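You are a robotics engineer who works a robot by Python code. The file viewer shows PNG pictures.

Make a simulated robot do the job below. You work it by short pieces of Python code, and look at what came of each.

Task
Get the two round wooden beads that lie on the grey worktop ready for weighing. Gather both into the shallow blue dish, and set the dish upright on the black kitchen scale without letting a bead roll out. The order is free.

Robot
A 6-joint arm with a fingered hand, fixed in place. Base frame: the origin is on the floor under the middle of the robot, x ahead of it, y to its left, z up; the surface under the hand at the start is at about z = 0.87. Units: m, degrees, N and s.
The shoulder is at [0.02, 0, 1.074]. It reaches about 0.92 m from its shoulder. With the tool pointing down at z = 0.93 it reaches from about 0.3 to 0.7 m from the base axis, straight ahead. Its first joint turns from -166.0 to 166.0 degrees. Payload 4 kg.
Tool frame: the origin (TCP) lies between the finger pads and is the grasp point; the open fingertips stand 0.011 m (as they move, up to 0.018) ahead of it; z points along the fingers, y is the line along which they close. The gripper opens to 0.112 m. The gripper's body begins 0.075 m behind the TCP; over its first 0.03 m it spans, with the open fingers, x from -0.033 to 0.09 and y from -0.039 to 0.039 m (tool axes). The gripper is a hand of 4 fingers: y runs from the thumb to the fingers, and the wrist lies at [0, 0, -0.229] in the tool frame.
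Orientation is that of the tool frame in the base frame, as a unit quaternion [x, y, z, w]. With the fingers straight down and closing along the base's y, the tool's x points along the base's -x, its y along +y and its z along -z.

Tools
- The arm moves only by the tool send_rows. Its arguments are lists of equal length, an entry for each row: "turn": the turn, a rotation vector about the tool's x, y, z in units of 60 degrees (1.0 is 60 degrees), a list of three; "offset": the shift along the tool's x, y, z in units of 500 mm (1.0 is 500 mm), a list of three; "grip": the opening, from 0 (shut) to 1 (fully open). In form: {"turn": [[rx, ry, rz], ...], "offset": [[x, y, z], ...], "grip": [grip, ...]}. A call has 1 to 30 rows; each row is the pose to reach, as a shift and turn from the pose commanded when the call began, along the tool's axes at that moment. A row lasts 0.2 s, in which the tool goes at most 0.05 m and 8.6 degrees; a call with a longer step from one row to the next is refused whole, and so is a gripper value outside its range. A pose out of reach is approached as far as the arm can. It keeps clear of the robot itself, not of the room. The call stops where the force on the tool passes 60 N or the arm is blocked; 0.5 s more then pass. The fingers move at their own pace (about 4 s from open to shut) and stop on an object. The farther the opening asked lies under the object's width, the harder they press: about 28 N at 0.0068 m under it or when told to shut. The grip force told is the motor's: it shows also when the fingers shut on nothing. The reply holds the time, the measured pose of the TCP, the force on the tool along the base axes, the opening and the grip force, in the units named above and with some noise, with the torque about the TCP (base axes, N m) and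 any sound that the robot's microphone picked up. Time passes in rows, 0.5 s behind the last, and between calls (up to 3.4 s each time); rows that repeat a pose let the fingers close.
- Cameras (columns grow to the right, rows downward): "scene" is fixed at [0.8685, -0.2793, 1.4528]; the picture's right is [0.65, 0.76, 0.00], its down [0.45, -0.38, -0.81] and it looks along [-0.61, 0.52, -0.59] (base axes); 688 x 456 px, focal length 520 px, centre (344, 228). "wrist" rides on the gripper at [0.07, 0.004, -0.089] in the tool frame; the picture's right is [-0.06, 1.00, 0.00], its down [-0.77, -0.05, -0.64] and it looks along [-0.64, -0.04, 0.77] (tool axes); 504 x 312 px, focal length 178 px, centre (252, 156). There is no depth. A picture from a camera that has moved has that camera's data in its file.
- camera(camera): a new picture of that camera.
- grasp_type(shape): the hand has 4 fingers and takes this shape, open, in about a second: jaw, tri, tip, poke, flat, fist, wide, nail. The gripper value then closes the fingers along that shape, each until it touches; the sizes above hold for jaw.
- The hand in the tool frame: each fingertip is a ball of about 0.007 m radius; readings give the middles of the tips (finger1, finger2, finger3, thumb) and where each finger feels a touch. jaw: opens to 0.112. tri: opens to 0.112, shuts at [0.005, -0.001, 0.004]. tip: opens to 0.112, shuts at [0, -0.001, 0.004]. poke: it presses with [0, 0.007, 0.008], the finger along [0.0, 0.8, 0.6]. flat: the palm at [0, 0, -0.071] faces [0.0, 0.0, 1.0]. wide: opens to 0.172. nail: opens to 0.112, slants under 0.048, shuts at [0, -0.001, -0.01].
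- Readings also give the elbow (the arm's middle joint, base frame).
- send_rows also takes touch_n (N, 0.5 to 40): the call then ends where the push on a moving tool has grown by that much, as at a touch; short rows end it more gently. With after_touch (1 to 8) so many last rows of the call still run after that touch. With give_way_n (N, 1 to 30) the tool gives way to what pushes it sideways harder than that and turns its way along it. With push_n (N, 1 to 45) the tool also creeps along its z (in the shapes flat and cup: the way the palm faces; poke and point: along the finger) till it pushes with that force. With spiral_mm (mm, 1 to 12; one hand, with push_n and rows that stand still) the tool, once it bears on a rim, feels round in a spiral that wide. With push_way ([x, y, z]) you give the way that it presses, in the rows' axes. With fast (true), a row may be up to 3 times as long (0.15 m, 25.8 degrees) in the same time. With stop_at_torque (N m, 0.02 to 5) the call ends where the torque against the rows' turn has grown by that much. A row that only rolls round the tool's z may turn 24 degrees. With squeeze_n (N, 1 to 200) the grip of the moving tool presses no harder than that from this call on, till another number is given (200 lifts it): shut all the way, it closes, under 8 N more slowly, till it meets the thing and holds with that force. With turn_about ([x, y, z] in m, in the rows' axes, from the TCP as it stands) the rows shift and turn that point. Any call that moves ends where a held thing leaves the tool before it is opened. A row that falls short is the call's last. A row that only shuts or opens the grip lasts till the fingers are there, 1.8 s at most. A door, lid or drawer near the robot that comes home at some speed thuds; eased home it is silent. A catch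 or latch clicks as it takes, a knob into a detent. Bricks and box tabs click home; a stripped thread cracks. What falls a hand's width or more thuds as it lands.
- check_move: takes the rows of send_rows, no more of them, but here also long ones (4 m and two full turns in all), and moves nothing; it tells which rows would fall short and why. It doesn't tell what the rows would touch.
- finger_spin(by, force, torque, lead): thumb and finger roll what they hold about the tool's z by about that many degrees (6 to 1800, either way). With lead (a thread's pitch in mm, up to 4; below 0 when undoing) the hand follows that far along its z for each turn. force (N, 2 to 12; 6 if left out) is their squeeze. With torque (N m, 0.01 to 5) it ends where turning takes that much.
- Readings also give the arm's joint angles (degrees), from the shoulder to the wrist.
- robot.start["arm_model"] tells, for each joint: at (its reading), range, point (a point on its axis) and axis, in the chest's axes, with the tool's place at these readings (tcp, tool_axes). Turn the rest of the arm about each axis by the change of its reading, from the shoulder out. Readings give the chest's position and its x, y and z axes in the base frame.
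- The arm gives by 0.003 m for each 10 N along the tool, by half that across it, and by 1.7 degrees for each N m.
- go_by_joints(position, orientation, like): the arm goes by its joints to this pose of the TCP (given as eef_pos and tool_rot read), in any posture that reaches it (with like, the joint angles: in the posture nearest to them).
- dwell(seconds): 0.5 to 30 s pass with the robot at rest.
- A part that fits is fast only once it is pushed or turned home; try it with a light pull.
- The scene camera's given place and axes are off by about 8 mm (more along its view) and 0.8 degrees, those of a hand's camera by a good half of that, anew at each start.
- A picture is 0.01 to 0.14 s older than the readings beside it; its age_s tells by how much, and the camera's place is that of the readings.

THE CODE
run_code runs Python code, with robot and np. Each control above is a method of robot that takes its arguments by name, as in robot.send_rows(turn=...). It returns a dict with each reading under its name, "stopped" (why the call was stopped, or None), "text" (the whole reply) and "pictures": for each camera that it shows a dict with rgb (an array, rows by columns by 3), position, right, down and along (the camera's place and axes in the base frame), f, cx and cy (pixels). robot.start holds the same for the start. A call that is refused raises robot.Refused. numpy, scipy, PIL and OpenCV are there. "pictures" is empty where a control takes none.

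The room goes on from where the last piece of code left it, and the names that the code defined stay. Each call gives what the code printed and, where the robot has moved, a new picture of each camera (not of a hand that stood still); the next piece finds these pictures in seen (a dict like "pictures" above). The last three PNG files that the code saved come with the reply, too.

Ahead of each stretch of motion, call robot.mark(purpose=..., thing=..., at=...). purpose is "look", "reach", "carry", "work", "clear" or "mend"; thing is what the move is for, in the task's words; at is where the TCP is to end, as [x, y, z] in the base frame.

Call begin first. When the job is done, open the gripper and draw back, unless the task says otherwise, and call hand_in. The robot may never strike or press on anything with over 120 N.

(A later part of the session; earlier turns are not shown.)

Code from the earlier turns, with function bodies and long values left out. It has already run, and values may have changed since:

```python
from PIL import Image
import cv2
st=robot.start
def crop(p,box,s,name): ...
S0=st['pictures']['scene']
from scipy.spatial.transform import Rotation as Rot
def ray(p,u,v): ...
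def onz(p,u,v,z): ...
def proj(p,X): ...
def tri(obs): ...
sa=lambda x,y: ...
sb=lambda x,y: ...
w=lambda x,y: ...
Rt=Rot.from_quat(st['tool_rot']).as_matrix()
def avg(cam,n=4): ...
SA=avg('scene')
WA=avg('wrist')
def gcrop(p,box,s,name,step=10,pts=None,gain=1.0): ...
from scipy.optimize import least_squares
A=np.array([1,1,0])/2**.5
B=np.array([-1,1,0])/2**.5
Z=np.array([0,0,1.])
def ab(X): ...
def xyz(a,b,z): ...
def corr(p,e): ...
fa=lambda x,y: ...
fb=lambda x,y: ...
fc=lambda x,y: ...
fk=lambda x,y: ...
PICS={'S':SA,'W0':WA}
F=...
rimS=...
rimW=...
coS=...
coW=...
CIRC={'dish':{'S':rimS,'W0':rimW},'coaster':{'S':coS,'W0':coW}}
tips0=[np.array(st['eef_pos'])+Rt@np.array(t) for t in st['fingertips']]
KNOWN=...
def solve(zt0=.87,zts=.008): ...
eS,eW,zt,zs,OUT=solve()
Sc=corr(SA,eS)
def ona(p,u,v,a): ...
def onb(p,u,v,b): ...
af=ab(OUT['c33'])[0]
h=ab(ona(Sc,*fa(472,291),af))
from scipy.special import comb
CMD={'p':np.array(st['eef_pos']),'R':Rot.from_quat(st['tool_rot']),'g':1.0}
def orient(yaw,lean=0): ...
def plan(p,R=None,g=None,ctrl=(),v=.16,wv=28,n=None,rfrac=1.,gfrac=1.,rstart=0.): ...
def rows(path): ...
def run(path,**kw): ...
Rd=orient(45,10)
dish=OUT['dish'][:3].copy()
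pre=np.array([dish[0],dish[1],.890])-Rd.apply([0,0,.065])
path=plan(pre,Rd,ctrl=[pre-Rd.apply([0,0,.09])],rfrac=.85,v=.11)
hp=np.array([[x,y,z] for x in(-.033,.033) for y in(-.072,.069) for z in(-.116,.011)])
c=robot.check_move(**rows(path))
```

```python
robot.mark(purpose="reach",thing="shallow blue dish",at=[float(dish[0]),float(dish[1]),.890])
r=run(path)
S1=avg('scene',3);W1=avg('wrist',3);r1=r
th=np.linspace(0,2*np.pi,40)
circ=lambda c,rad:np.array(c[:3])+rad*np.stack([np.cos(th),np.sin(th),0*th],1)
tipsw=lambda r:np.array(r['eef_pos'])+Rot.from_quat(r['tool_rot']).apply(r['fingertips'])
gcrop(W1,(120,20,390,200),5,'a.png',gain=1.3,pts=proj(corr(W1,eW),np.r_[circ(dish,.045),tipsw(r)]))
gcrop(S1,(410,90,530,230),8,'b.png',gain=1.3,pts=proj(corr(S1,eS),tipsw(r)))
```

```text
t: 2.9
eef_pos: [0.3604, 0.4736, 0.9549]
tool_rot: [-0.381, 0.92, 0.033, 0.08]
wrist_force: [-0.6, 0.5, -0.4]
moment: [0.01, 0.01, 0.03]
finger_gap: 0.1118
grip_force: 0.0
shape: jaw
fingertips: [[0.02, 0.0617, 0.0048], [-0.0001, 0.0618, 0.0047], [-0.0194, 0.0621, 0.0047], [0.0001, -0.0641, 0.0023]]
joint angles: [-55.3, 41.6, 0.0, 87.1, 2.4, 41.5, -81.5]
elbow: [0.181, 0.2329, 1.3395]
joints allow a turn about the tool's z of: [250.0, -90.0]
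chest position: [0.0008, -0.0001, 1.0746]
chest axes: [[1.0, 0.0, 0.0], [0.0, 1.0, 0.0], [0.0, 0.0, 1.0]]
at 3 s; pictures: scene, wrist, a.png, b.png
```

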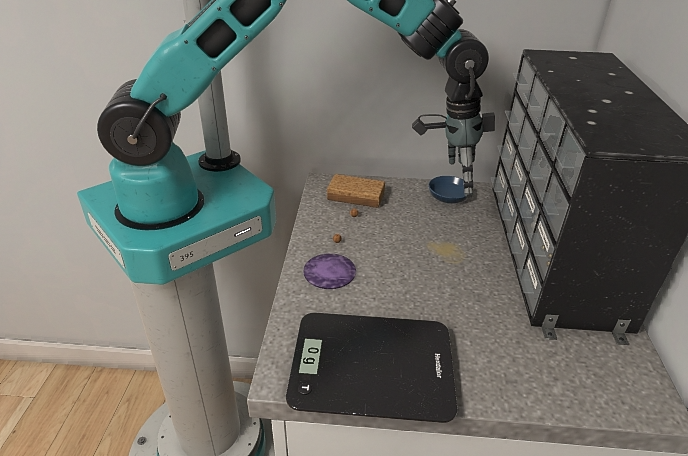

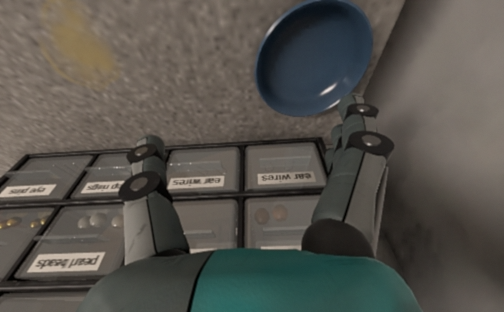

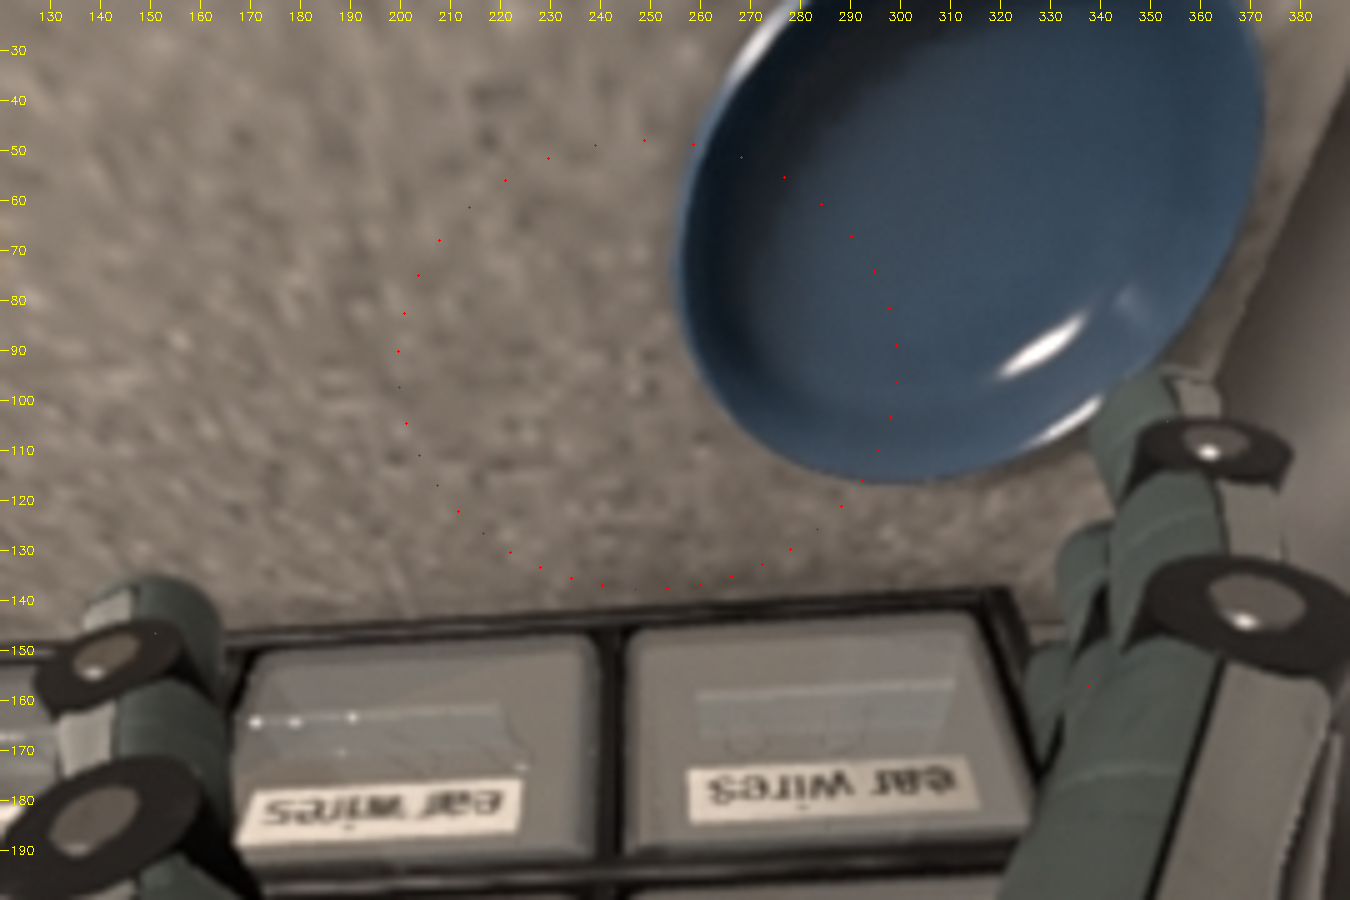

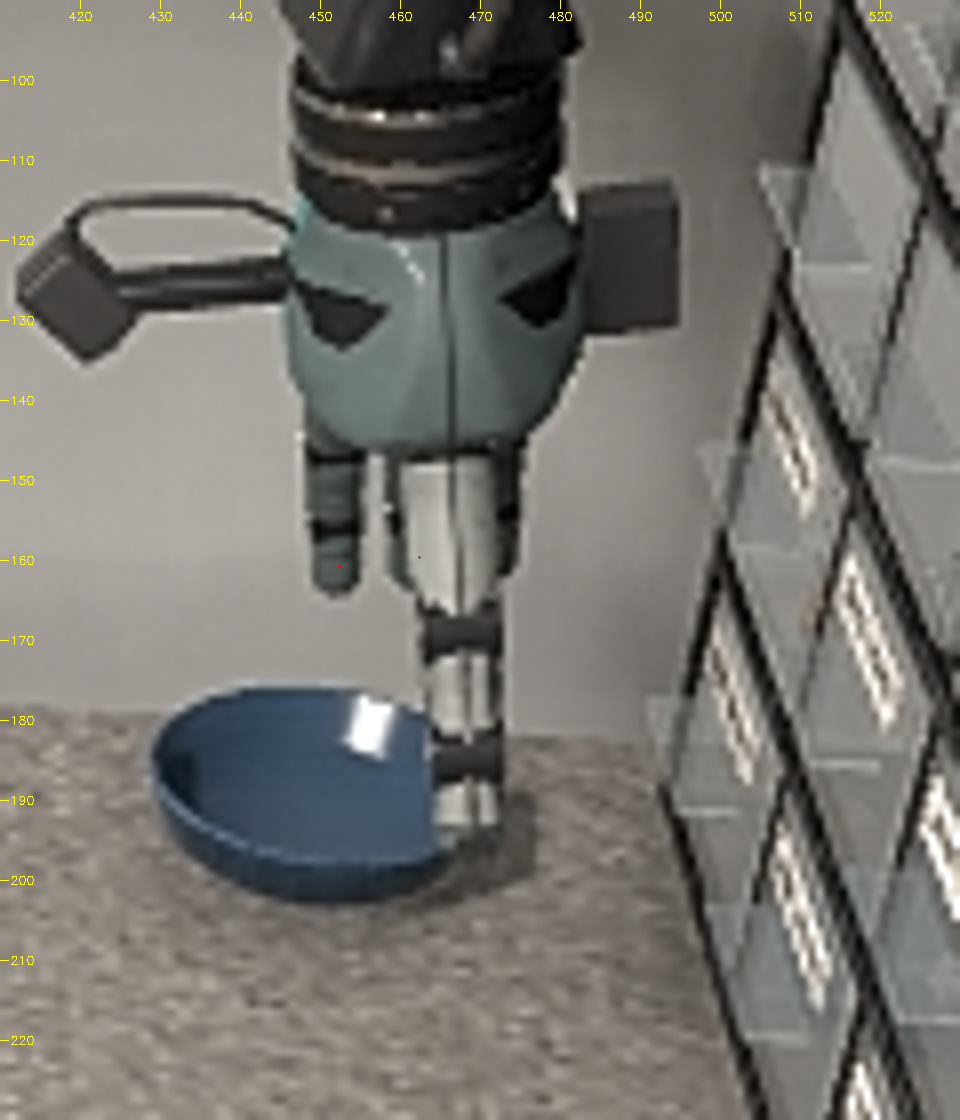

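```python
from scipy import ndimage as ndi
def bluerim(p,seed,excl=None,th_=4):
    a=np.asarray(p['rgb'],float);m=(a[...,2]-a[...,0])>th_
    l,n=ndi.label(m);m=ndi.binary_fill_holes(l==l[seed[1],seed[0]])
    c=max(cv2.findContours(m.astype(np.uint8),cv2.RETR_EXTERNAL,cv2.CHAIN_APPROX_NONE)[0],key=len)[:,0,:]+.5
    return c
S1b=avg('scene',3);W1b=avg('wrist',3)
print(bluerim(W1,(315,55)).mean(0),bluerim(W1b,(315,55)).mean(0),bluerim(seen['wrist'],(315,55)).mean(0))
gcrop(W1b,(240,0,410,160),7,'a.png',gain=1.3)
gcrop(W1b,(0,0,340,300),4,'b.png',gain=1.3,step=20)
d=np.abs(S1b['rgb']/S1b['rgb'][330:].mean()-SA['rgb']/SA['rgb'][330:].mean()).mean(2)*400
Image.fromarray(np.clip(d,0,255).astype(np.uint8)).save('c.png')
```

```text
[313.5885  56.4322] [313.7337  56.5   ] [313.7278  56.5089]
at 3 s; pictures: a.png, b.png, c.png
```

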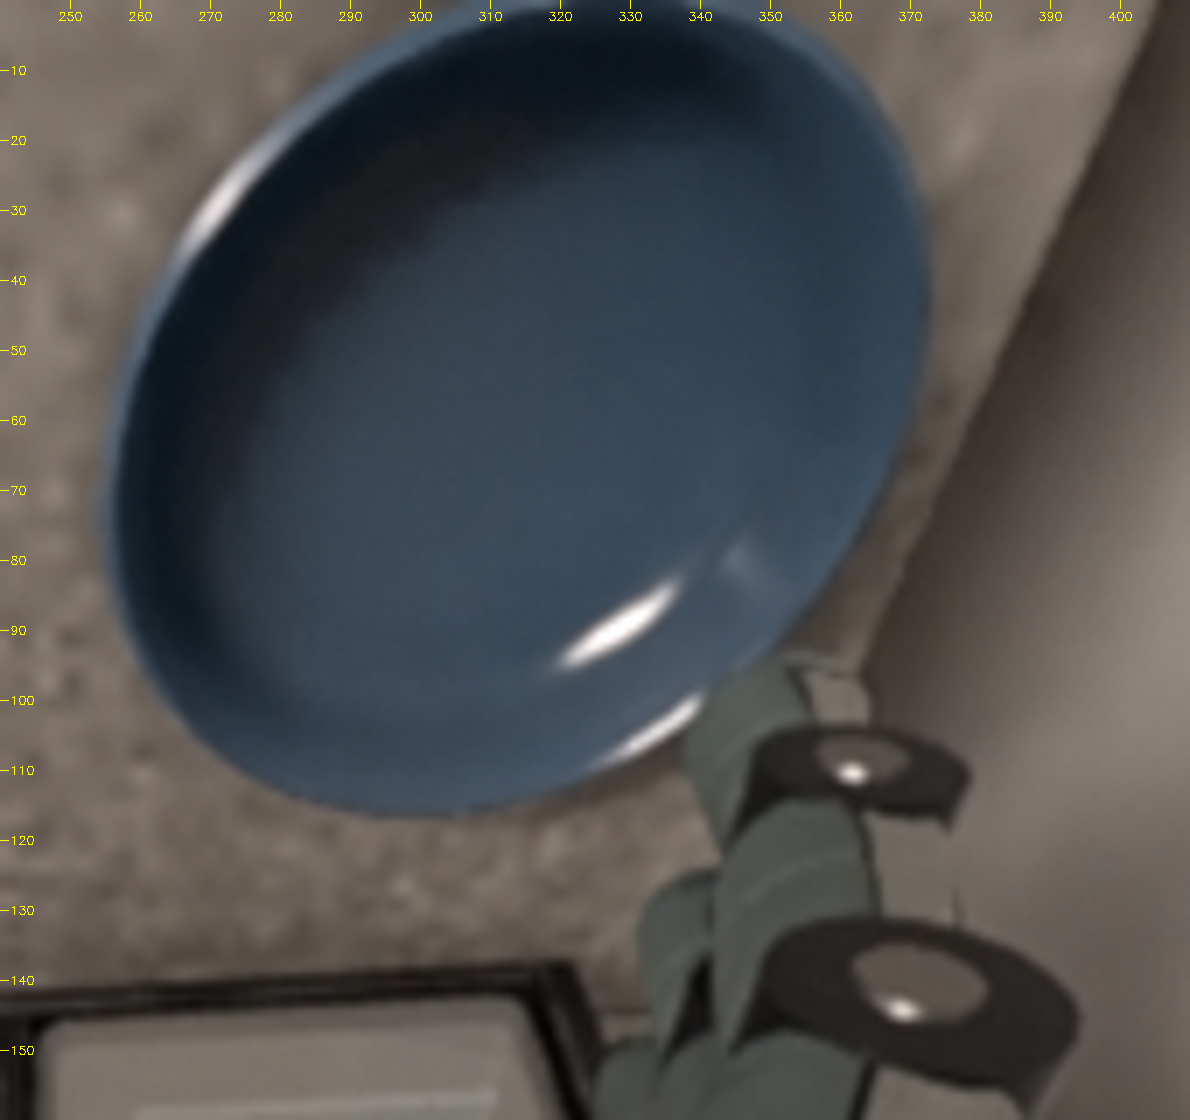

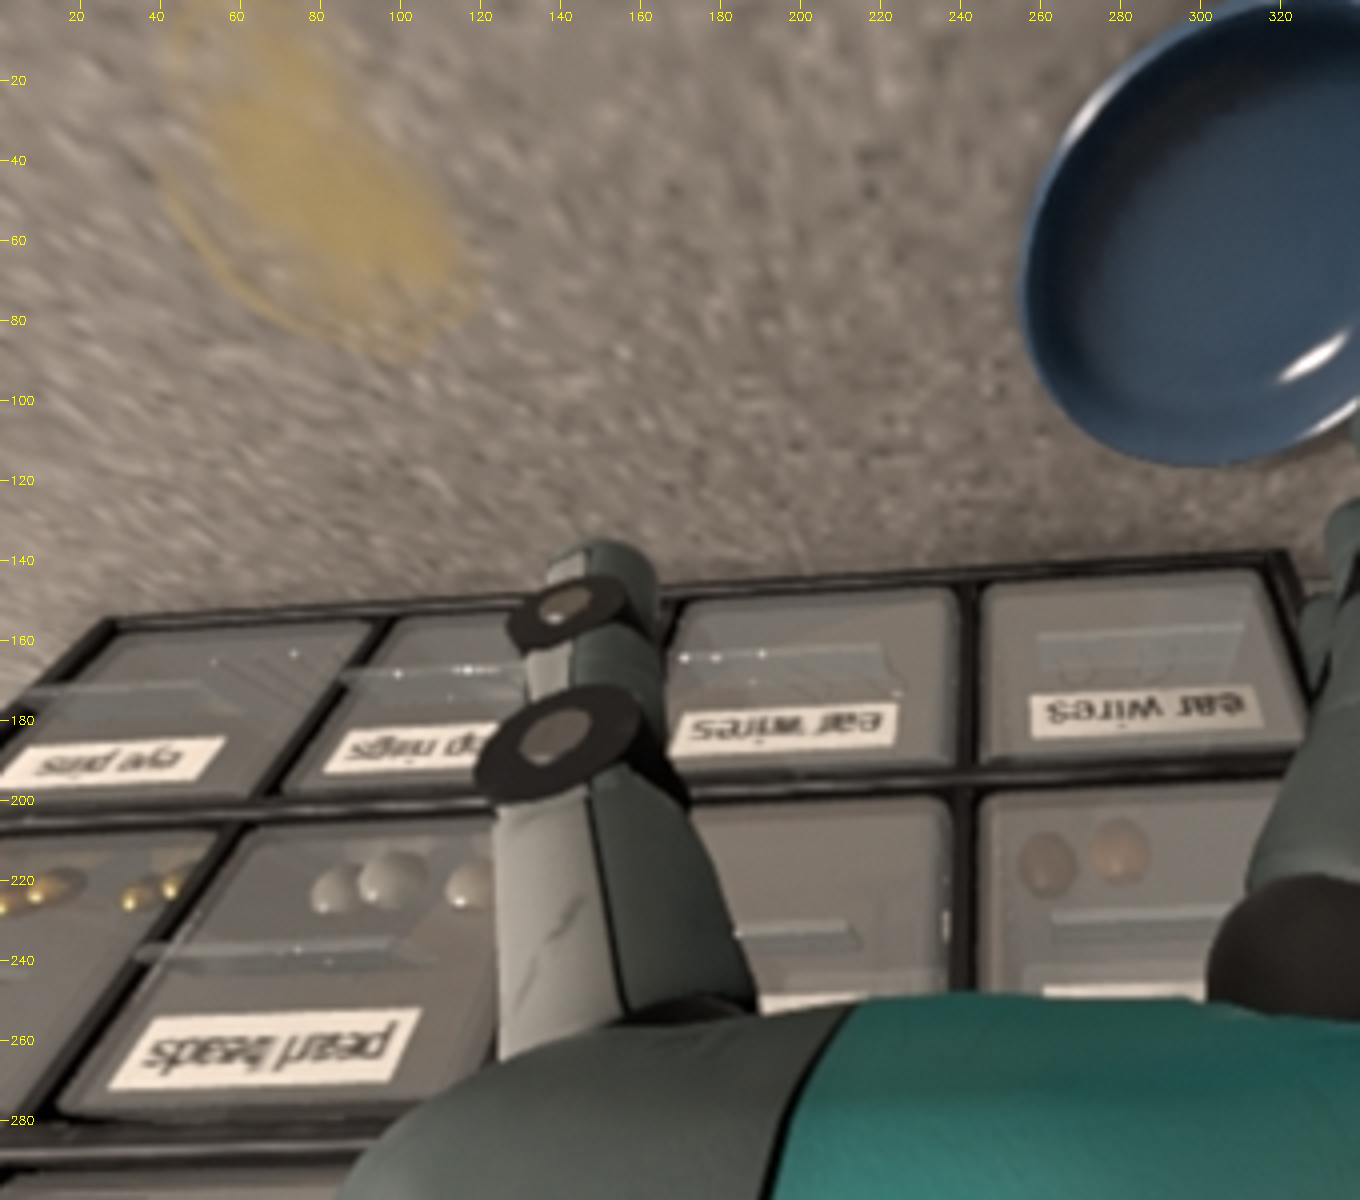

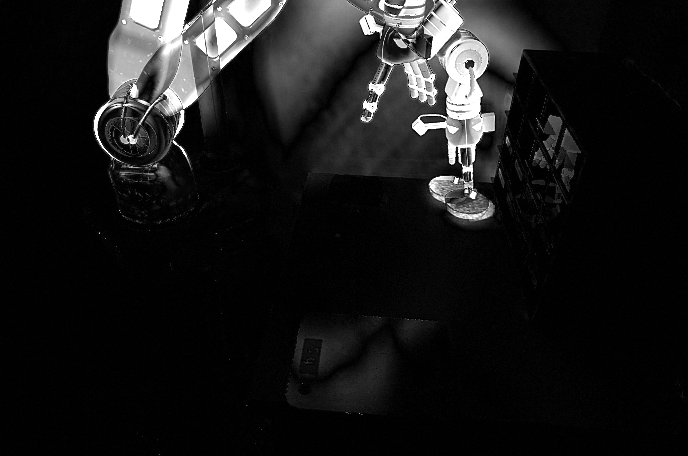

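```python
PICS['W1']=W1b
ga=lambda x,y:(240+x/7,y/7);gb=lambda x,y:(x/4,y/4);gs=lambda x,y:(410+x/8,90+y/8)
F['c00'][1]['W1']=gb(103,617);F['c40'][1]['W1']=gb(1286,548);F['c11'][1]['W1']=gb(250,812);F['l41'][1]['W1']=gb(1147,711);F['stain'][1]['W1']=gb(335,205)
old=CIRC['dish']
CIRC['dish']={'S':[gs(*q) for q in [(149,765),(165,727),(215,697),(290,686),(370,692),(425,711),(425,850),(350,862),(280,856),(210,833),(165,800)]],
 'W1':[ga(*q) for q in [(100,510),(112,400),(150,280),(215,175),(300,88),(400,22),(790,18),(860,75),(912,170),(932,280),(918,390),(880,490),(820,590),(760,655),(620,757),(520,802),(420,818),(310,803),(210,750),(140,670),(108,590)]]}
KNOWN+=[('S',tipsw(r1)[0],gs(336,569),.5)]
eS,eW,zt,zs,OUT=solve()
Sc=corr(SA,eS);Wc=corr(W1b,eW)
print('edge',ab(onz(Wc,*ga(1160,0),zt)),ab(onz(Wc,*ga(865,660),zt)))
print('side box',ab(onb(Sc,*gs(680,330),.0805-.02)),ab(r1['eef_pos']))
```

```text
cost 20.026713327938683 170 eS [ 0.0008 -0.0139  0.004 ] [-0.1977  0.6248 -0.6345] eW [0.0026 0.003  0.0014] [ 0.1515 -0.0485  0.4816] zt,zs [0.8704 0.8888] [0.0013 0.0017]
bead1 [0.2845 0.2173 0.8785] [ 0.3548 -0.0475  0.8785] [0.0016 0.0012 0.0014]
stain [0.4294 0.3553 0.8702] [ 0.5549 -0.0524  0.8702] [0.0019 0.0014 0.0014]
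d1 [0.4459 0.022  0.8888] [ 0.3308 -0.2997  0.8888] [0.0024 0.0018 0.0017]
d2 [0.4634 0.0396 0.8886] [ 0.3557 -0.2997  0.8886] [0.0024 0.0019 0.0017]
d3 [ 0.5062 -0.0039  0.8891] [ 0.3552 -0.3607  0.8891] [0.0026 0.002  0.0018]
d4 [ 0.4883 -0.0211  0.889 ] [ 0.3303 -0.3602  0.889 ] [0.0026 0.002  0.0017]
logo [0.6006 0.1322 0.8888] [ 0.5182 -0.3312  0.8888] [0.0023 0.002  0.0017]
tc [ 0.4682 -0.0891  0.8702] [ 0.2681 -0.394   0.8702] [0.003  0.0022 0.0015]
c00 [0.634  0.3124 0.8705] [ 0.6692 -0.2275  0.8705] [0.0021 0.0018 0.0013]
c40 [0.3558 0.5917 0.8706] [0.67   0.1668 0.8706] [0.0011 0.0017 0.0014]
c11 [0.5666 0.3855 0.9435] [ 0.6732 -0.1281  0.9435] [0.0022 0.0015 0.0013]
c12 [0.5643 0.3854 1.0191] [ 0.6716 -0.1265  1.0191] [0.0016 0.0017 0.0015]
c32 [0.4289 0.5233 1.0176] [0.6733 0.0668 1.0176] [0.0016 0.0019 0.0021]
c33 [0.4292 0.5235 1.0904] [0.6736 0.0667 1.0904] [0.0014 0.0016 0.0014]
l41 [0.3922 0.5549 0.9291] [0.6697 0.1151 0.9291] [0.0012 0.0015 0.0014]
l42 [0.3915 0.5547 1.0023] [0.669  0.1154 1.0023] [0.0013 0.0018 0.0018]
dish [0.3138 0.4974 0.8942 0.0436] [0.5736 0.1299 0.8942] [0.0008 0.0012 0.0012 0.0004]
coaster [0.3403 0.1548 0.8738 0.0449] [ 0.3501 -0.1312  0.8738] [0.0017 0.0012 0.0014 0.0004]
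edge [0.5403 0.1958 0.8704] [0.6133 0.1961 0.8704]
side box [0.6249 0.0605 1.0552] [0.5897 0.08   0.9549]
at 3 s; pictures: none, as the robot has not moved
```

```python
dish=OUT['dish'][:3].copy();rd=OUT['dish'][3]
Rd=orient(45,0)
robot.mark(purpose="reach",thing="shallow blue dish",at=[float(dish[0]),float(dish[1]),.889])
tgt=np.array([dish[0],dish[1],.922])
r=run(plan(tgt,Rd,ctrl=[tgt+[0,0,.03]],n=6))
W2=avg('wrist',2);S2=avg('scene',2);r2=r
gcrop(W2,(120,20,390,200),5,'a.png',gain=1.3,pts=proj(corr(W2,eW),np.r_[circ(dish,rd),tipsw(r)]))
```

```text
t: 4.5
eef_pos: [0.3143, 0.4973, 0.9224]
tool_rot: [-0.383, 0.924, 0.0, 0.0]
wrist_force: [1.0, -0.6, -1.0]
moment: [-0.03, -0.01, 0.03]
finger_gap: 0.1118
grip_force: 0.1
shape: jaw
fingertips: [[0.02, 0.0617, 0.0048], [-0.0001, 0.0618, 0.0047], [-0.0194, 0.0621, 0.0047], [0.0001, -0.0641, 0.0023]]
joint angles: [-59.4, 48.5, 0.0, 78.8, 0.1, 52.6, -75.6]
elbow: [0.1801, 0.275, 1.3029]
joints allow a turn about the tool's z of: [240.0, -90.0]
chest position: [0.0008, -0.0001, 1.0746]
chest axes: [[1.0, 0.0, 0.0], [0.0, 1.0, 0.0], [0.0, 0.0, 1.0]]
at 5 s; pictures: scene, wrist, a.png
```

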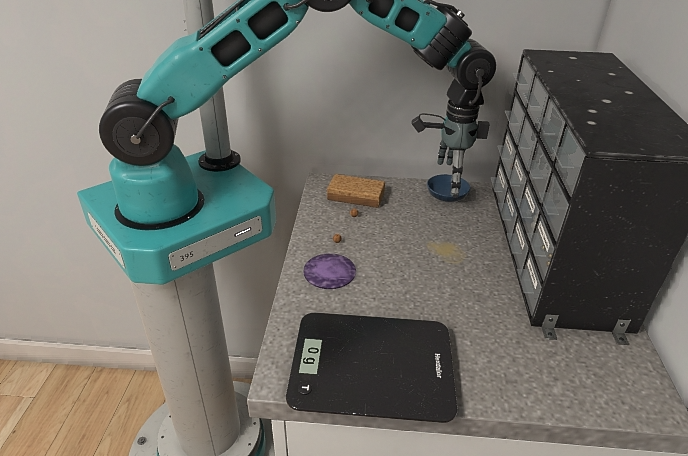

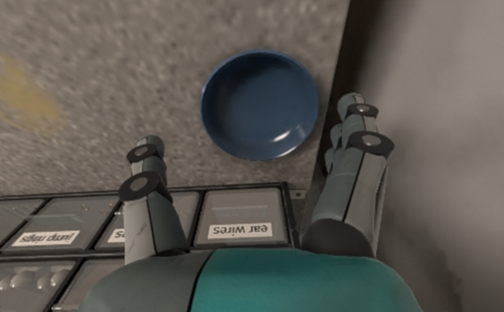

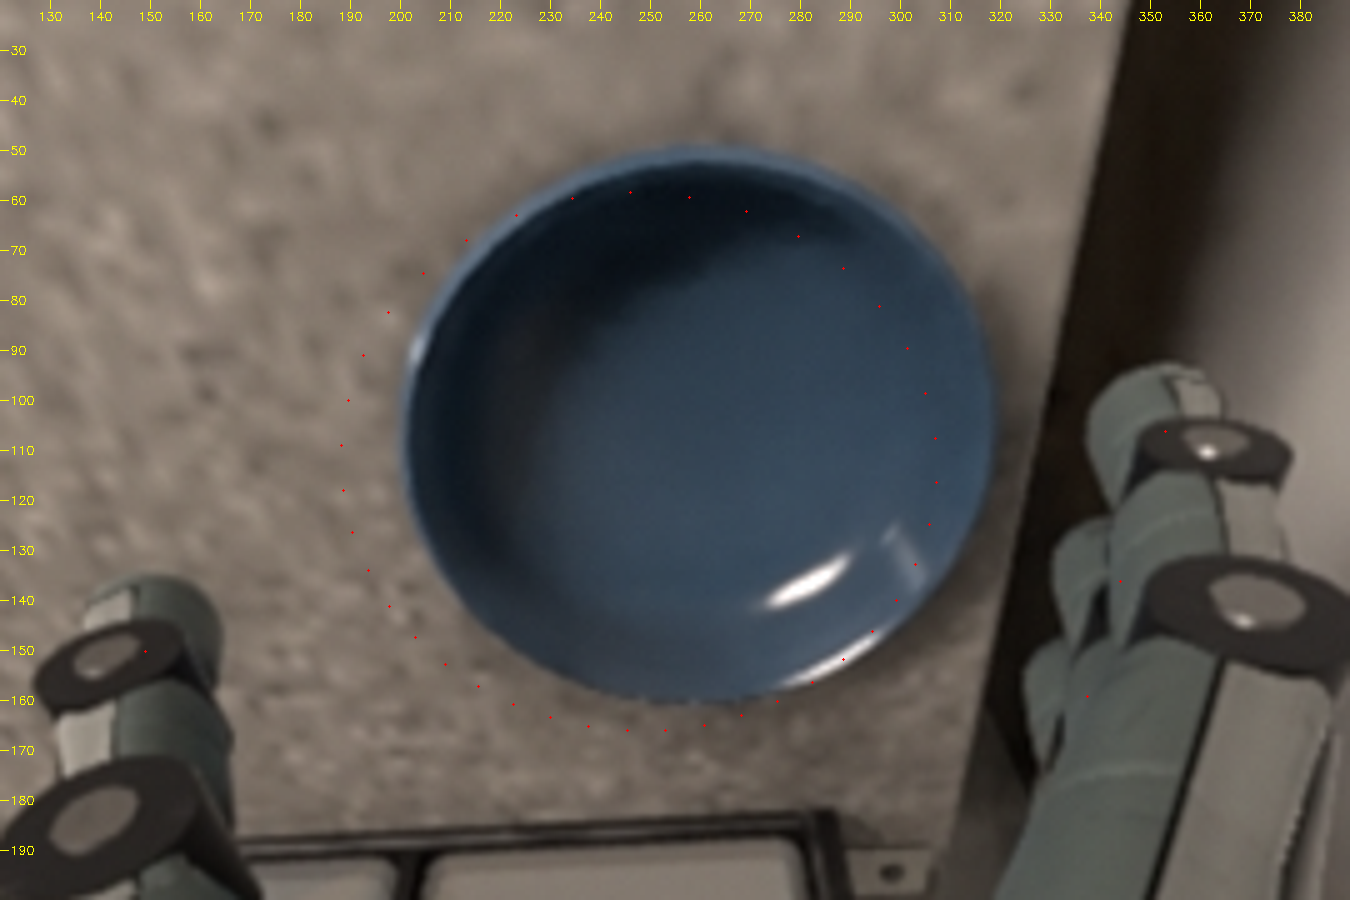

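```python
def fitdish(p,seed,z,e,rad=None):
    c=bluerim(p,seed);q=corr(p,e)
    def res(x):
        zz=z if rad is None else x[2];rr=x[2] if rad is None else rad
        P=np.array([onz(q,u,v,zz) for u,v in c[::3]]);return np.linalg.norm(P[:,:2]-x[:2],axis=1)-rr
    P0=onz(q,*c.mean(0),z)
    s=least_squares(res,[P0[0],P0[1],.044 if rad is None else z],loss='cauchy',f_scale=.0005);return s.x,np.median(np.abs(s.fun))
print(fitdish(W1b,(315,55),dish[2],eW),fitdish(W2,(260,105),dish[2],eW))
rr=robot.camera(camera='wrist');print(rr['text']);print(fitdish(rr['pictures']['wrist'],(260,105),dish[2],eW))
S2=avg('scene',3)
gcrop(S2,(410,130,530,230),8,'a.png',gain=1.3,pts=proj(corr(S2,eS),np.r_[circ(dish,rd),tipsw(r2)]))
gcrop(S1b,(410,130,530,230),8,'b.png',gain=1.3,pts=proj(corr(S2,eS),np.r_[circ(dish,rd)]))
```

```text
(array([0.3136, 0.4979, 0.0431]), np.float64(0.00032657521849754206)) (array([0.3037, 0.4999, 0.0423]), np.float64(0.00017411636794254642))
taken
(array([0.3036, 0.4999, 0.0423]), np.float64(0.00019212053951928043))
at 5 s; pictures: a.png, b.png
```

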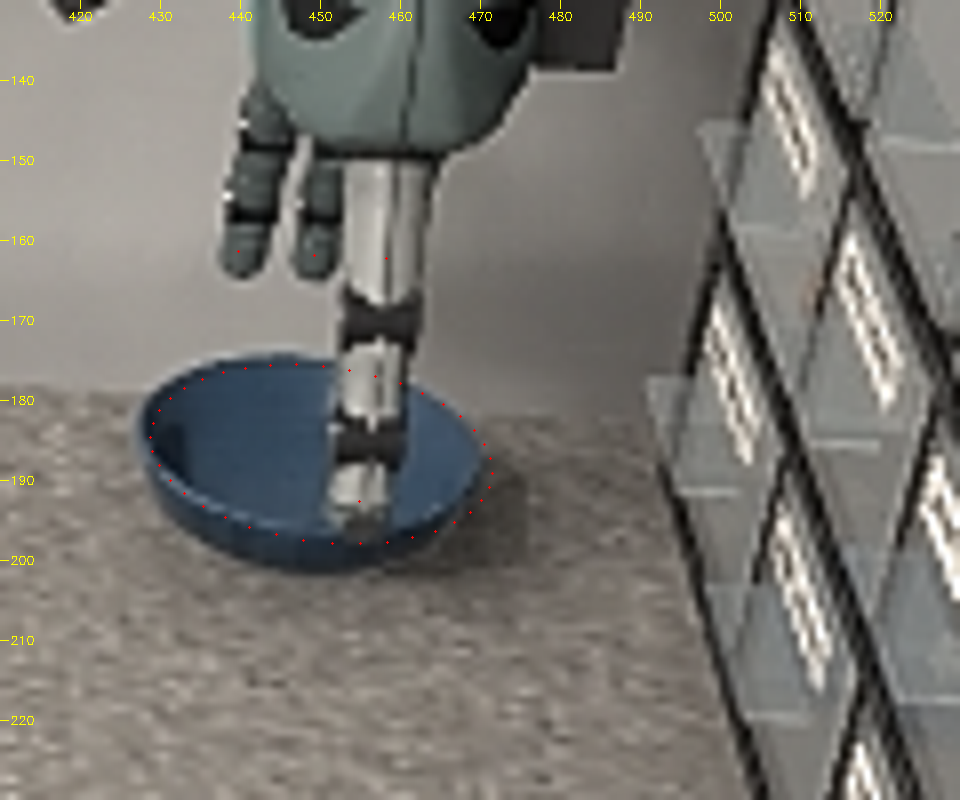

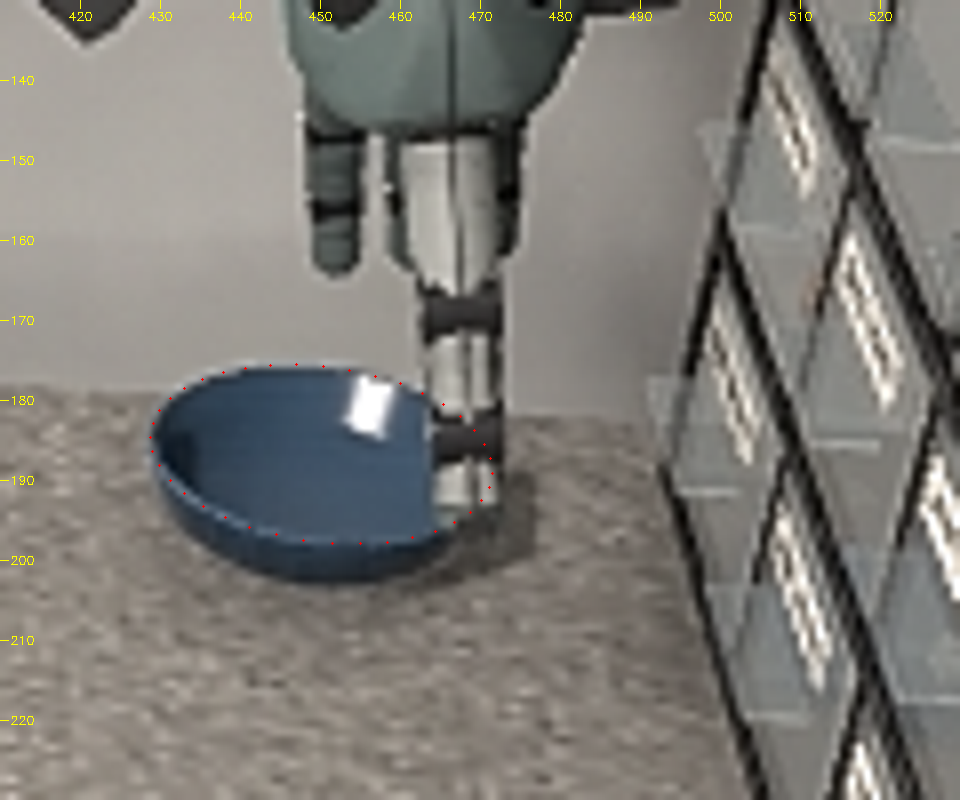

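```python
PICS['W2']=W2
ha=lambda x,y:(120+x/5,20+y/5);hs=lambda x,y:(410+x/8,130+y/8)
F['c40'][1]['W2']=ha(836,809)
CIRC['dish0']=old
CIRC['dish2']={'S':[hs(*q) for q in [(137,428),(155,392),(205,364),(275,354),(330,356),(415,387),(460,420),(481,462),(455,507),(400,528),(320,532),(250,519),(190,492),(150,460)]],
 'W2':[ha(*q) for q in [(400,430),(413,340),(460,255),(540,187),(620,155),(700,145),(790,157),(880,200),(950,270),(988,350),(996,420),(980,505),(935,588),(875,648),(790,690),(700,704),(610,694),(520,653),(450,585),(412,510)]]}
KNOWN+=[('S',tipsw(r2)[0],hs(242,254),.5),('S',tipsw(r2)[1],hs(316,256),.5)]
def solve(verbose=True):
    names=list(F);cn=list(CIRC)
    x0=[np.zeros(12),[.87,.888]]
    for n in names:x0.append(tri([(PICS[k],*uv) for k,uv in F[n][1].items()])[0])
    for n in cn:
        k=list(CIRC[n])[-1];z=.873 if n=='coaster' else .91 if n=='dishS' else .892
        x0.append([*onz(PICS[k],*np.mean(CIRC[n][k],0),z),.044])
    x0=np.concatenate(x0+[[.022,.044]])
    def res(x):
        C={k:corr(p,x[:6] if k[0]=='S' else x[6:12]) for k,p in PICS.items()}
        r=[x[:3]/np.array([.008,.008,.012]),x[3:6]/np.radians(.7),x[6:9]/.004,x[9:12]/np.radians(.45),[(x[12]-ZT[0])/ZT[1]]]
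        for i,n in enumerate(names):
            X=x[14+3*i:17+3*i];g,o=F[n]
            for k,uv in o.items():r.append((proj(C[k],X)-uv)/(3 if n=='stain' else .6))
            if g:r.append([(X[2]-g[1]-x[12 if g[0]=='t' else 13])/.0007])
        j=14+3*len(names)
        for i,n in enumerate(cn):
            c=x[j+4*i:j+4*i+4]
            for k,uvs in CIRC[n].items():
                for uv in uvs:
                    P=onz(C[k],*uv,c[2]);px=np.linalg.norm(P-C[k]['position'])/C[k]['f'];r.append([(np.linalg.norm(P-c[:3])-c[3]-.4*px)/(px*.8)])
            if n=='coaster':r.append([(c[2]-x[12]-.004)/.002])
            else:r.append([(c[2]-x[13 if n=='dishS' else 12]-x[-2])/.0002,(c[3]-x[-1])/.0002])
        for k,X,uv,s in KNOWN:r.append((proj(C[k],X)-uv)/s)
        return np.concatenate(r)
    s=least_squares(res,x0,loss='soft_l1',x_scale=.01);x=s.x
    sd=np.sqrt(np.diag(np.linalg.inv(s.jac.T@s.jac)))
    print('cost',s.cost,len(s.fun),'eS',x[:3],np.degrees(x[3:6]),'eW',x[6:9],np.degrees(x[9:12]),'zt,zs',x[12:14],sd[12:14],'h,r',x[-2:])
    out={}
    for i,n in enumerate(names):
        out[n]=x[14+3*i:17+3*i]
        if n[0] in 'bd':print(n,out[n],ab(out[n]),sd[14+3*i:17+3*i])
    j=14+3*len(names)
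    for i,n in enumerate(cn):out[n]=x[j+4*i:j+4*i+4];print(n,out[n],ab(out[n][:3]),sd[j+4*i:j+4*i+4])
    return x[:6],x[6:12],x[12],x[13],out
ZT=[.87,.008]
eS,eW,zt,zs,OUT=solve()
Sc=corr(SA,eS)
for uv in [sb(215,110),sb(940,160),sb(995,665),sb(120,595)]: print('scale',ab(onz(Sc,*uv,zs)))
```

```text
cost 33.24341897154025 244 eS [ 0.0024 -0.0133  0.0013] [-0.1932  0.4926 -0.7055] eW [0.0029 0.0042 0.0012] [ 0.2699 -0.0671  0.4495] zt,zs [0.8702 0.8884] [0.0012 0.0016] h,r [0.0219 0.0438]
bead1 [0.2846 0.2169 0.8783] [ 0.3546 -0.0479  0.8783] [0.0015 0.0012 0.0013]
d1 [0.4467 0.0212 0.8883] [ 0.3309 -0.3009  0.8883] [0.0024 0.0019 0.0016]
d2 [0.4643 0.0389 0.8881] [ 0.3558 -0.3008  0.8881] [0.0024 0.0019 0.0017]
d3 [ 0.5073 -0.0046  0.8887] [ 0.3554 -0.362   0.8887] [0.0026 0.002  0.0017]
d4 [ 0.4893 -0.022   0.8885] [ 0.3305 -0.3615  0.8885] [0.0026 0.0021 0.0017]
dish [0.314  0.4992 0.8924 0.0439] [0.5751 0.131  0.8924] [0.0007 0.0009 0.0009 0.0003]
coaster [0.3406 0.1542 0.8733 0.0442] [ 0.3499 -0.1318  0.8733] [0.0017 0.0012 0.0014 0.0004]
dish0 [0.3693 0.4821 0.8921 0.0438] [0.602  0.0798 0.8921] [0.0009 0.0011 0.0009 0.0003]
dish2 [0.3054 0.5016 0.892  0.0435] [0.5707 0.1387 0.892 ] [0.0007 0.0008 0.0008 0.0003]
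scale [ 0.3204 -0.249   0.8884]
scale [ 0.5393 -0.2491  0.8884]
scale [ 0.5391 -0.4185  0.8884]
scale [ 0.3206 -0.4183  0.8884]
at 5 s; pictures: none, as the robot has not moved
```

```python
dish=OUT['dish2'][:3].copy();rd=.0438
tgt=np.array([dish[0],dish[1],.889])+.001*B
robot.mark(purpose="reach",thing="shallow blue dish",at=tgt.tolist())
r=run(plan(tgt,ctrl=[tgt+[0,0,.028],tgt+[0,0,.02]],n=7),touch_n=4)
W3=avg('wrist',2);r3=r
print(fitdish(W3,(250,140),dish[2],eW),fitdish(W2,(260,105),dish[2],eW))
gcrop(W3,(120,40,390,220),5,'a.png',gain=1.3,pts=proj(corr(W3,eW),np.r_[circ(dish,rd),tipsw(r)]))
```

```text
t: 6.6
eef_pos: [0.3057, 0.5036, 0.89]
tool_rot: [-0.383, 0.924, 0.0, 0.001]
wrist_force: [0.7, 1.0, -0.4]
moment: [-0.01, 0.0, -0.01]
finger_gap: 0.1118
grip_force: 0.1
shape: jaw
fingertips: [[0.02, 0.0617, 0.0048], [-0.0001, 0.0618, 0.0047], [-0.0194, 0.0621, 0.0047], [0.0001, -0.0641, 0.0023]]
joint angles: [-60.4, 51.1, 0.0, 80.0, 0.1, 48.7, -74.6]
elbow: [0.1815, 0.2819, 1.2891]
joints allow a turn about the tool's z of: [240.0, -90.0]
chest position: [0.0008, -0.0001, 1.0746]
chest axes: [[1.0, 0.0, 0.0], [0.0, 1.0, 0.0], [0.0, 0.0, 1.0]]
(array([0.3049, 0.5019, 0.0433]), np.float64(0.00021093128362955488)) (array([0.305 , 0.5016, 0.0433]), np.float64(0.0001789660371343052))
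at 7 s; pictures: scene, wrist, a.png
```

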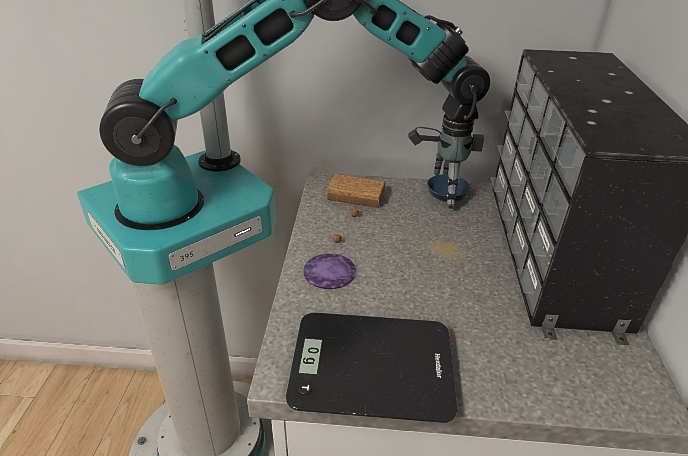

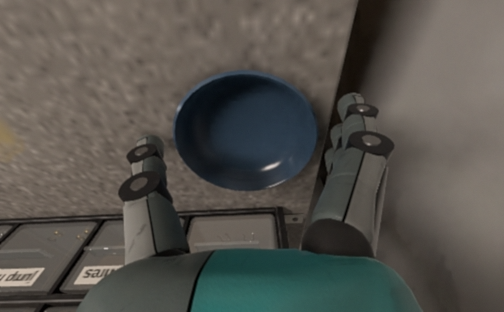

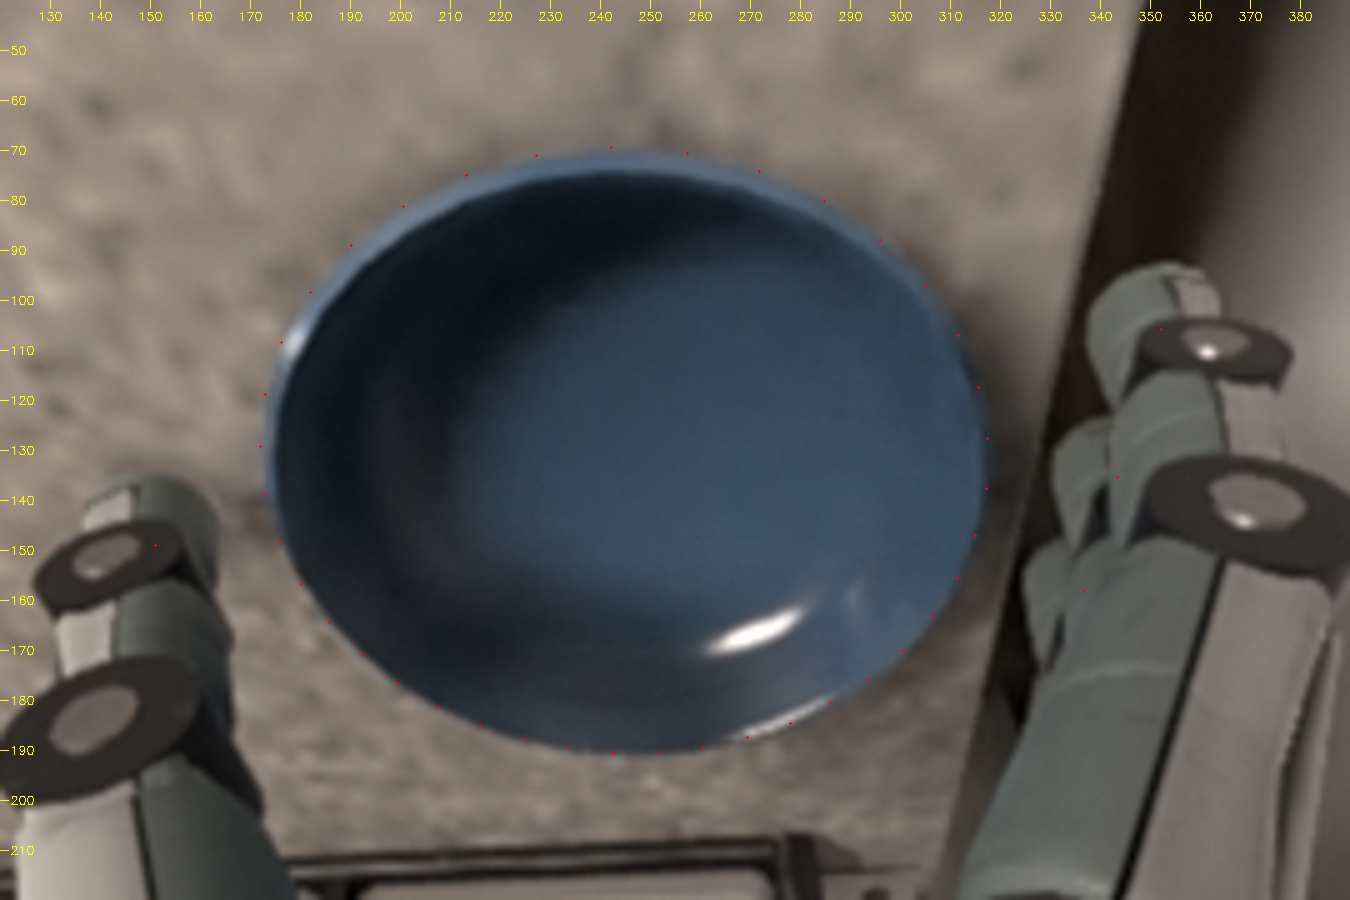

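```python
def grip(g,n=1,**kw):
    return run([(CMD['p'],CMD['R'],g)]*n,**kw)
r=grip(0,squeeze_n=10);r4=r
W4=avg('wrist',2)
print(fitdish(W4,(250,140),dish[2],eW))
gcrop(W4,(120,40,390,220),5,'a.png',gain=1.3,pts=proj(corr(W4,eW),np.r_[circ(dish,rd),tipsw(r)]))
S4=avg('scene',2);gcrop(S4,(410,130,530,230),8,'b.png',gain=1.3,pts=proj(corr(S4,eS),np.r_[circ(dish,rd),tipsw(r)]))
```

```text
t: 9.1
eef_pos: [0.3057, 0.5036, 0.8898]
tool_rot: [-0.383, 0.924, 0.0, 0.001]
wrist_force: [0.0, 0.1, -0.7]
mean force: [-0.02, -0.04, 0.1]
moment: [-0.03, -0.03, 0.03]
finger_gap: 0.0735
grip_force: 10.4
shape: jaw
fingertips: [[0.0193, 0.041, 0.0039], [-0.0004, 0.0452, 0.0037], [-0.02, 0.042, 0.0037], [0.0002, -0.05, 0.0034]]
touch: [[0.0171, 0.0382, 0.003], [-0.0002, 0.0411, 0.003], [-0.0164, 0.0375, 0.0032], [-0.0005, -0.045, -0.0028]]
joint angles: [-60.4, 51.2, 0.0, 80.0, 0.1, 48.7, -74.6]
elbow: [0.1812, 0.2856, 1.2895]
joints allow a turn about the tool's z of: [240.0, -90.0]
chest position: [0.0008, -0.0001, 1.0746]
chest axes: [[1.0, 0.0, 0.0], [0.0, 1.0, 0.0], [0.0, 0.0, 1.0]]
(array([0.3058, 0.5012, 0.0434]), np.float64(0.00024685297558067754))
at 9 s; pictures: scene, wrist, a.png, b.png
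```

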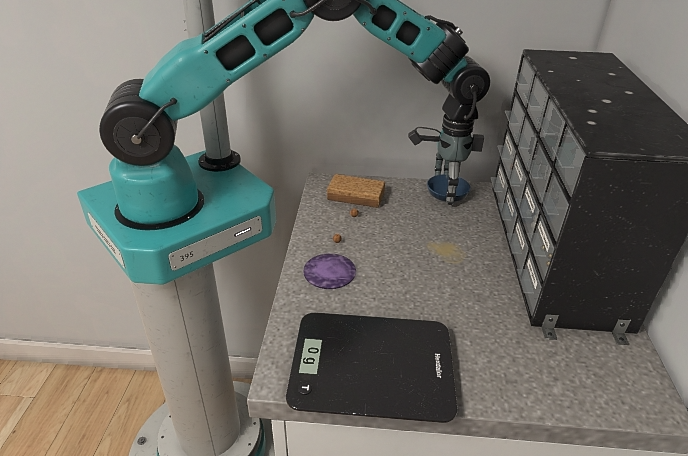

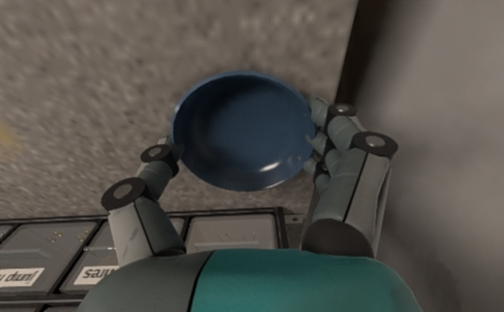

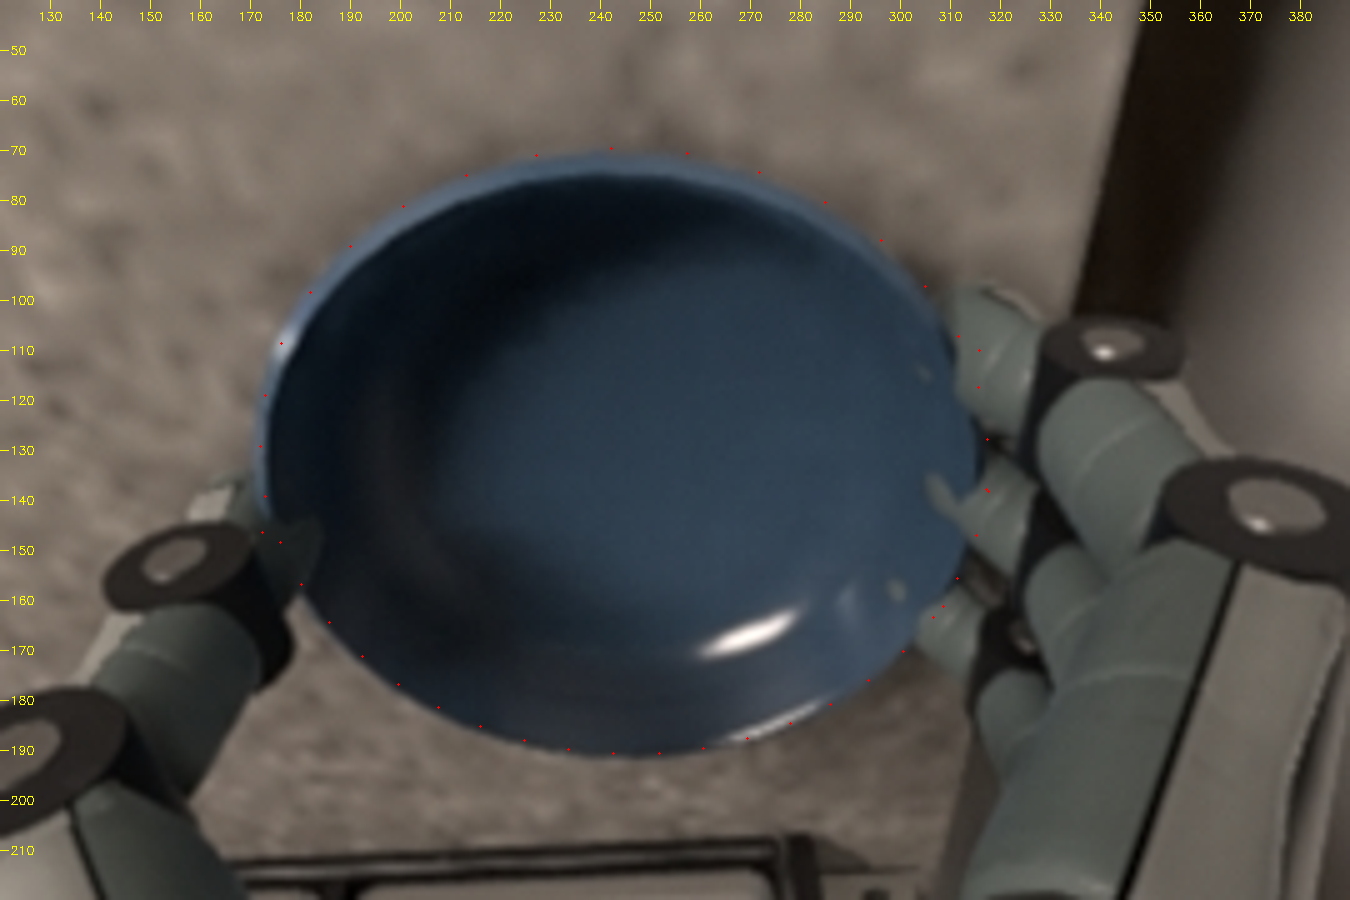

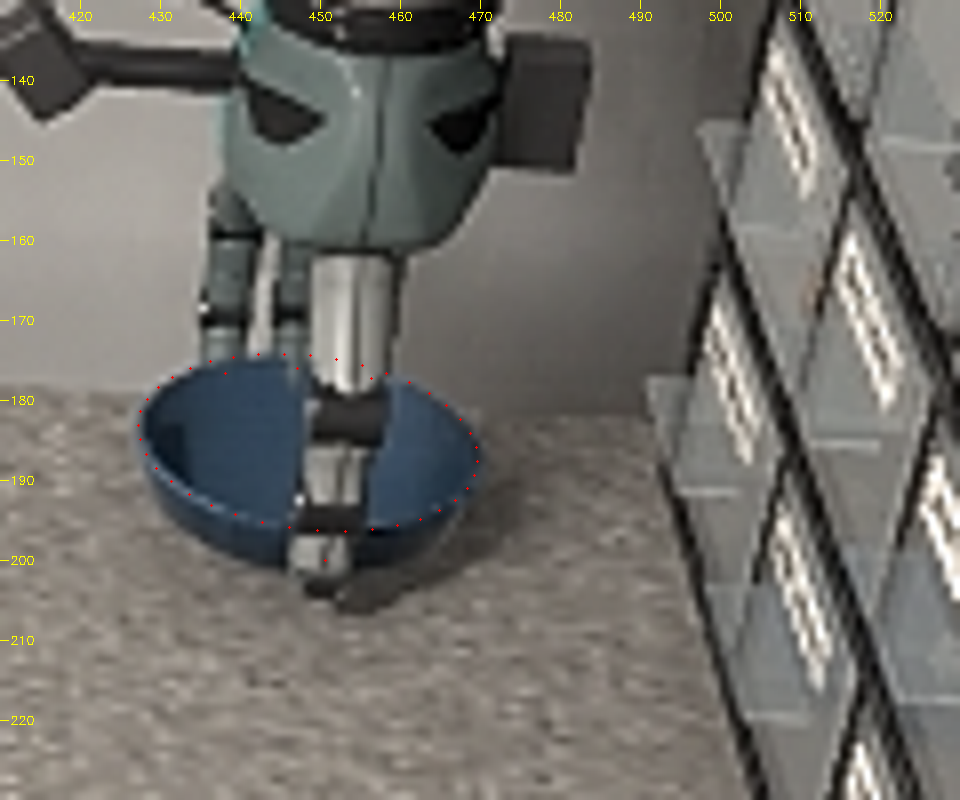

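```python
zg=CMD['p'][2]
place=xyz(.442,-.333,zg+zs-zt)
robot.mark(purpose="carry",thing="shallow blue dish",at=place.tolist())
tgt=place+[0,0,.016]
path=plan(tgt,orient(0),ctrl=[CMD['p']+[0,0,.07],CMD['p']+[0,0,.12]-.03*A,tgt+[0,0,.08],tgt+[0,0,.04]],n=22,rstart=.12,rfrac=.95)
r=run(path);r5=r
W5=avg('wrist',2);S5=avg('scene',3)
print(fitdish(W5,(250,140),r['eef_pos'][2]+.0022,eW))
gcrop(S5,(270,240,480,440),5,'a.png',gain=1.5,pts=proj(corr(S5,eS),tipsw(r)))
gcrop(W5,(0,0,504,312),3,'b.png',gain=1.5,step=20)
```

```text
t: 13.9
eef_pos: [0.5466, 0.0766, 0.9227]
tool_rot: [-0.001, 1.0, -0.001, 0.0]
wrist_force: [0.1, 0.9, -1.0]
moment: [-0.02, -0.06, -0.01]
finger_gap: 0.073
grip_force: 10.2
shape: jaw
fingertips: [[0.0193, 0.041, 0.0039], [-0.0004, 0.0452, 0.0037], [-0.0198, 0.041, 0.0039], [0.0002, -0.05, 0.0034]]
touch: [[0.0172, 0.0371, 0.0028], [-0.0003, 0.041, 0.0031], [-0.0166, 0.0368, 0.0028], [-0.0005, -0.0459, -0.0031]]
joint angles: [-8.2, 42.6, 0.0, 91.6, 0.1, 45.9, -81.8]
elbow: [0.3068, 0.042, 1.337]
joints allow a turn about the tool's z of: [250.0, -90.0]
chest position: [0.0008, -0.0001, 1.0746]
chest axes: [[1.0, 0.0, 0.0], [0.0, 1.0, 0.0], [0.0, 0.0, 1.0]]
(array([0.5458, 0.074 , 0.0442]), np.float64(0.0002985233401001583))
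at 14 s; pictures: scene, wrist, a.png, b.png
```

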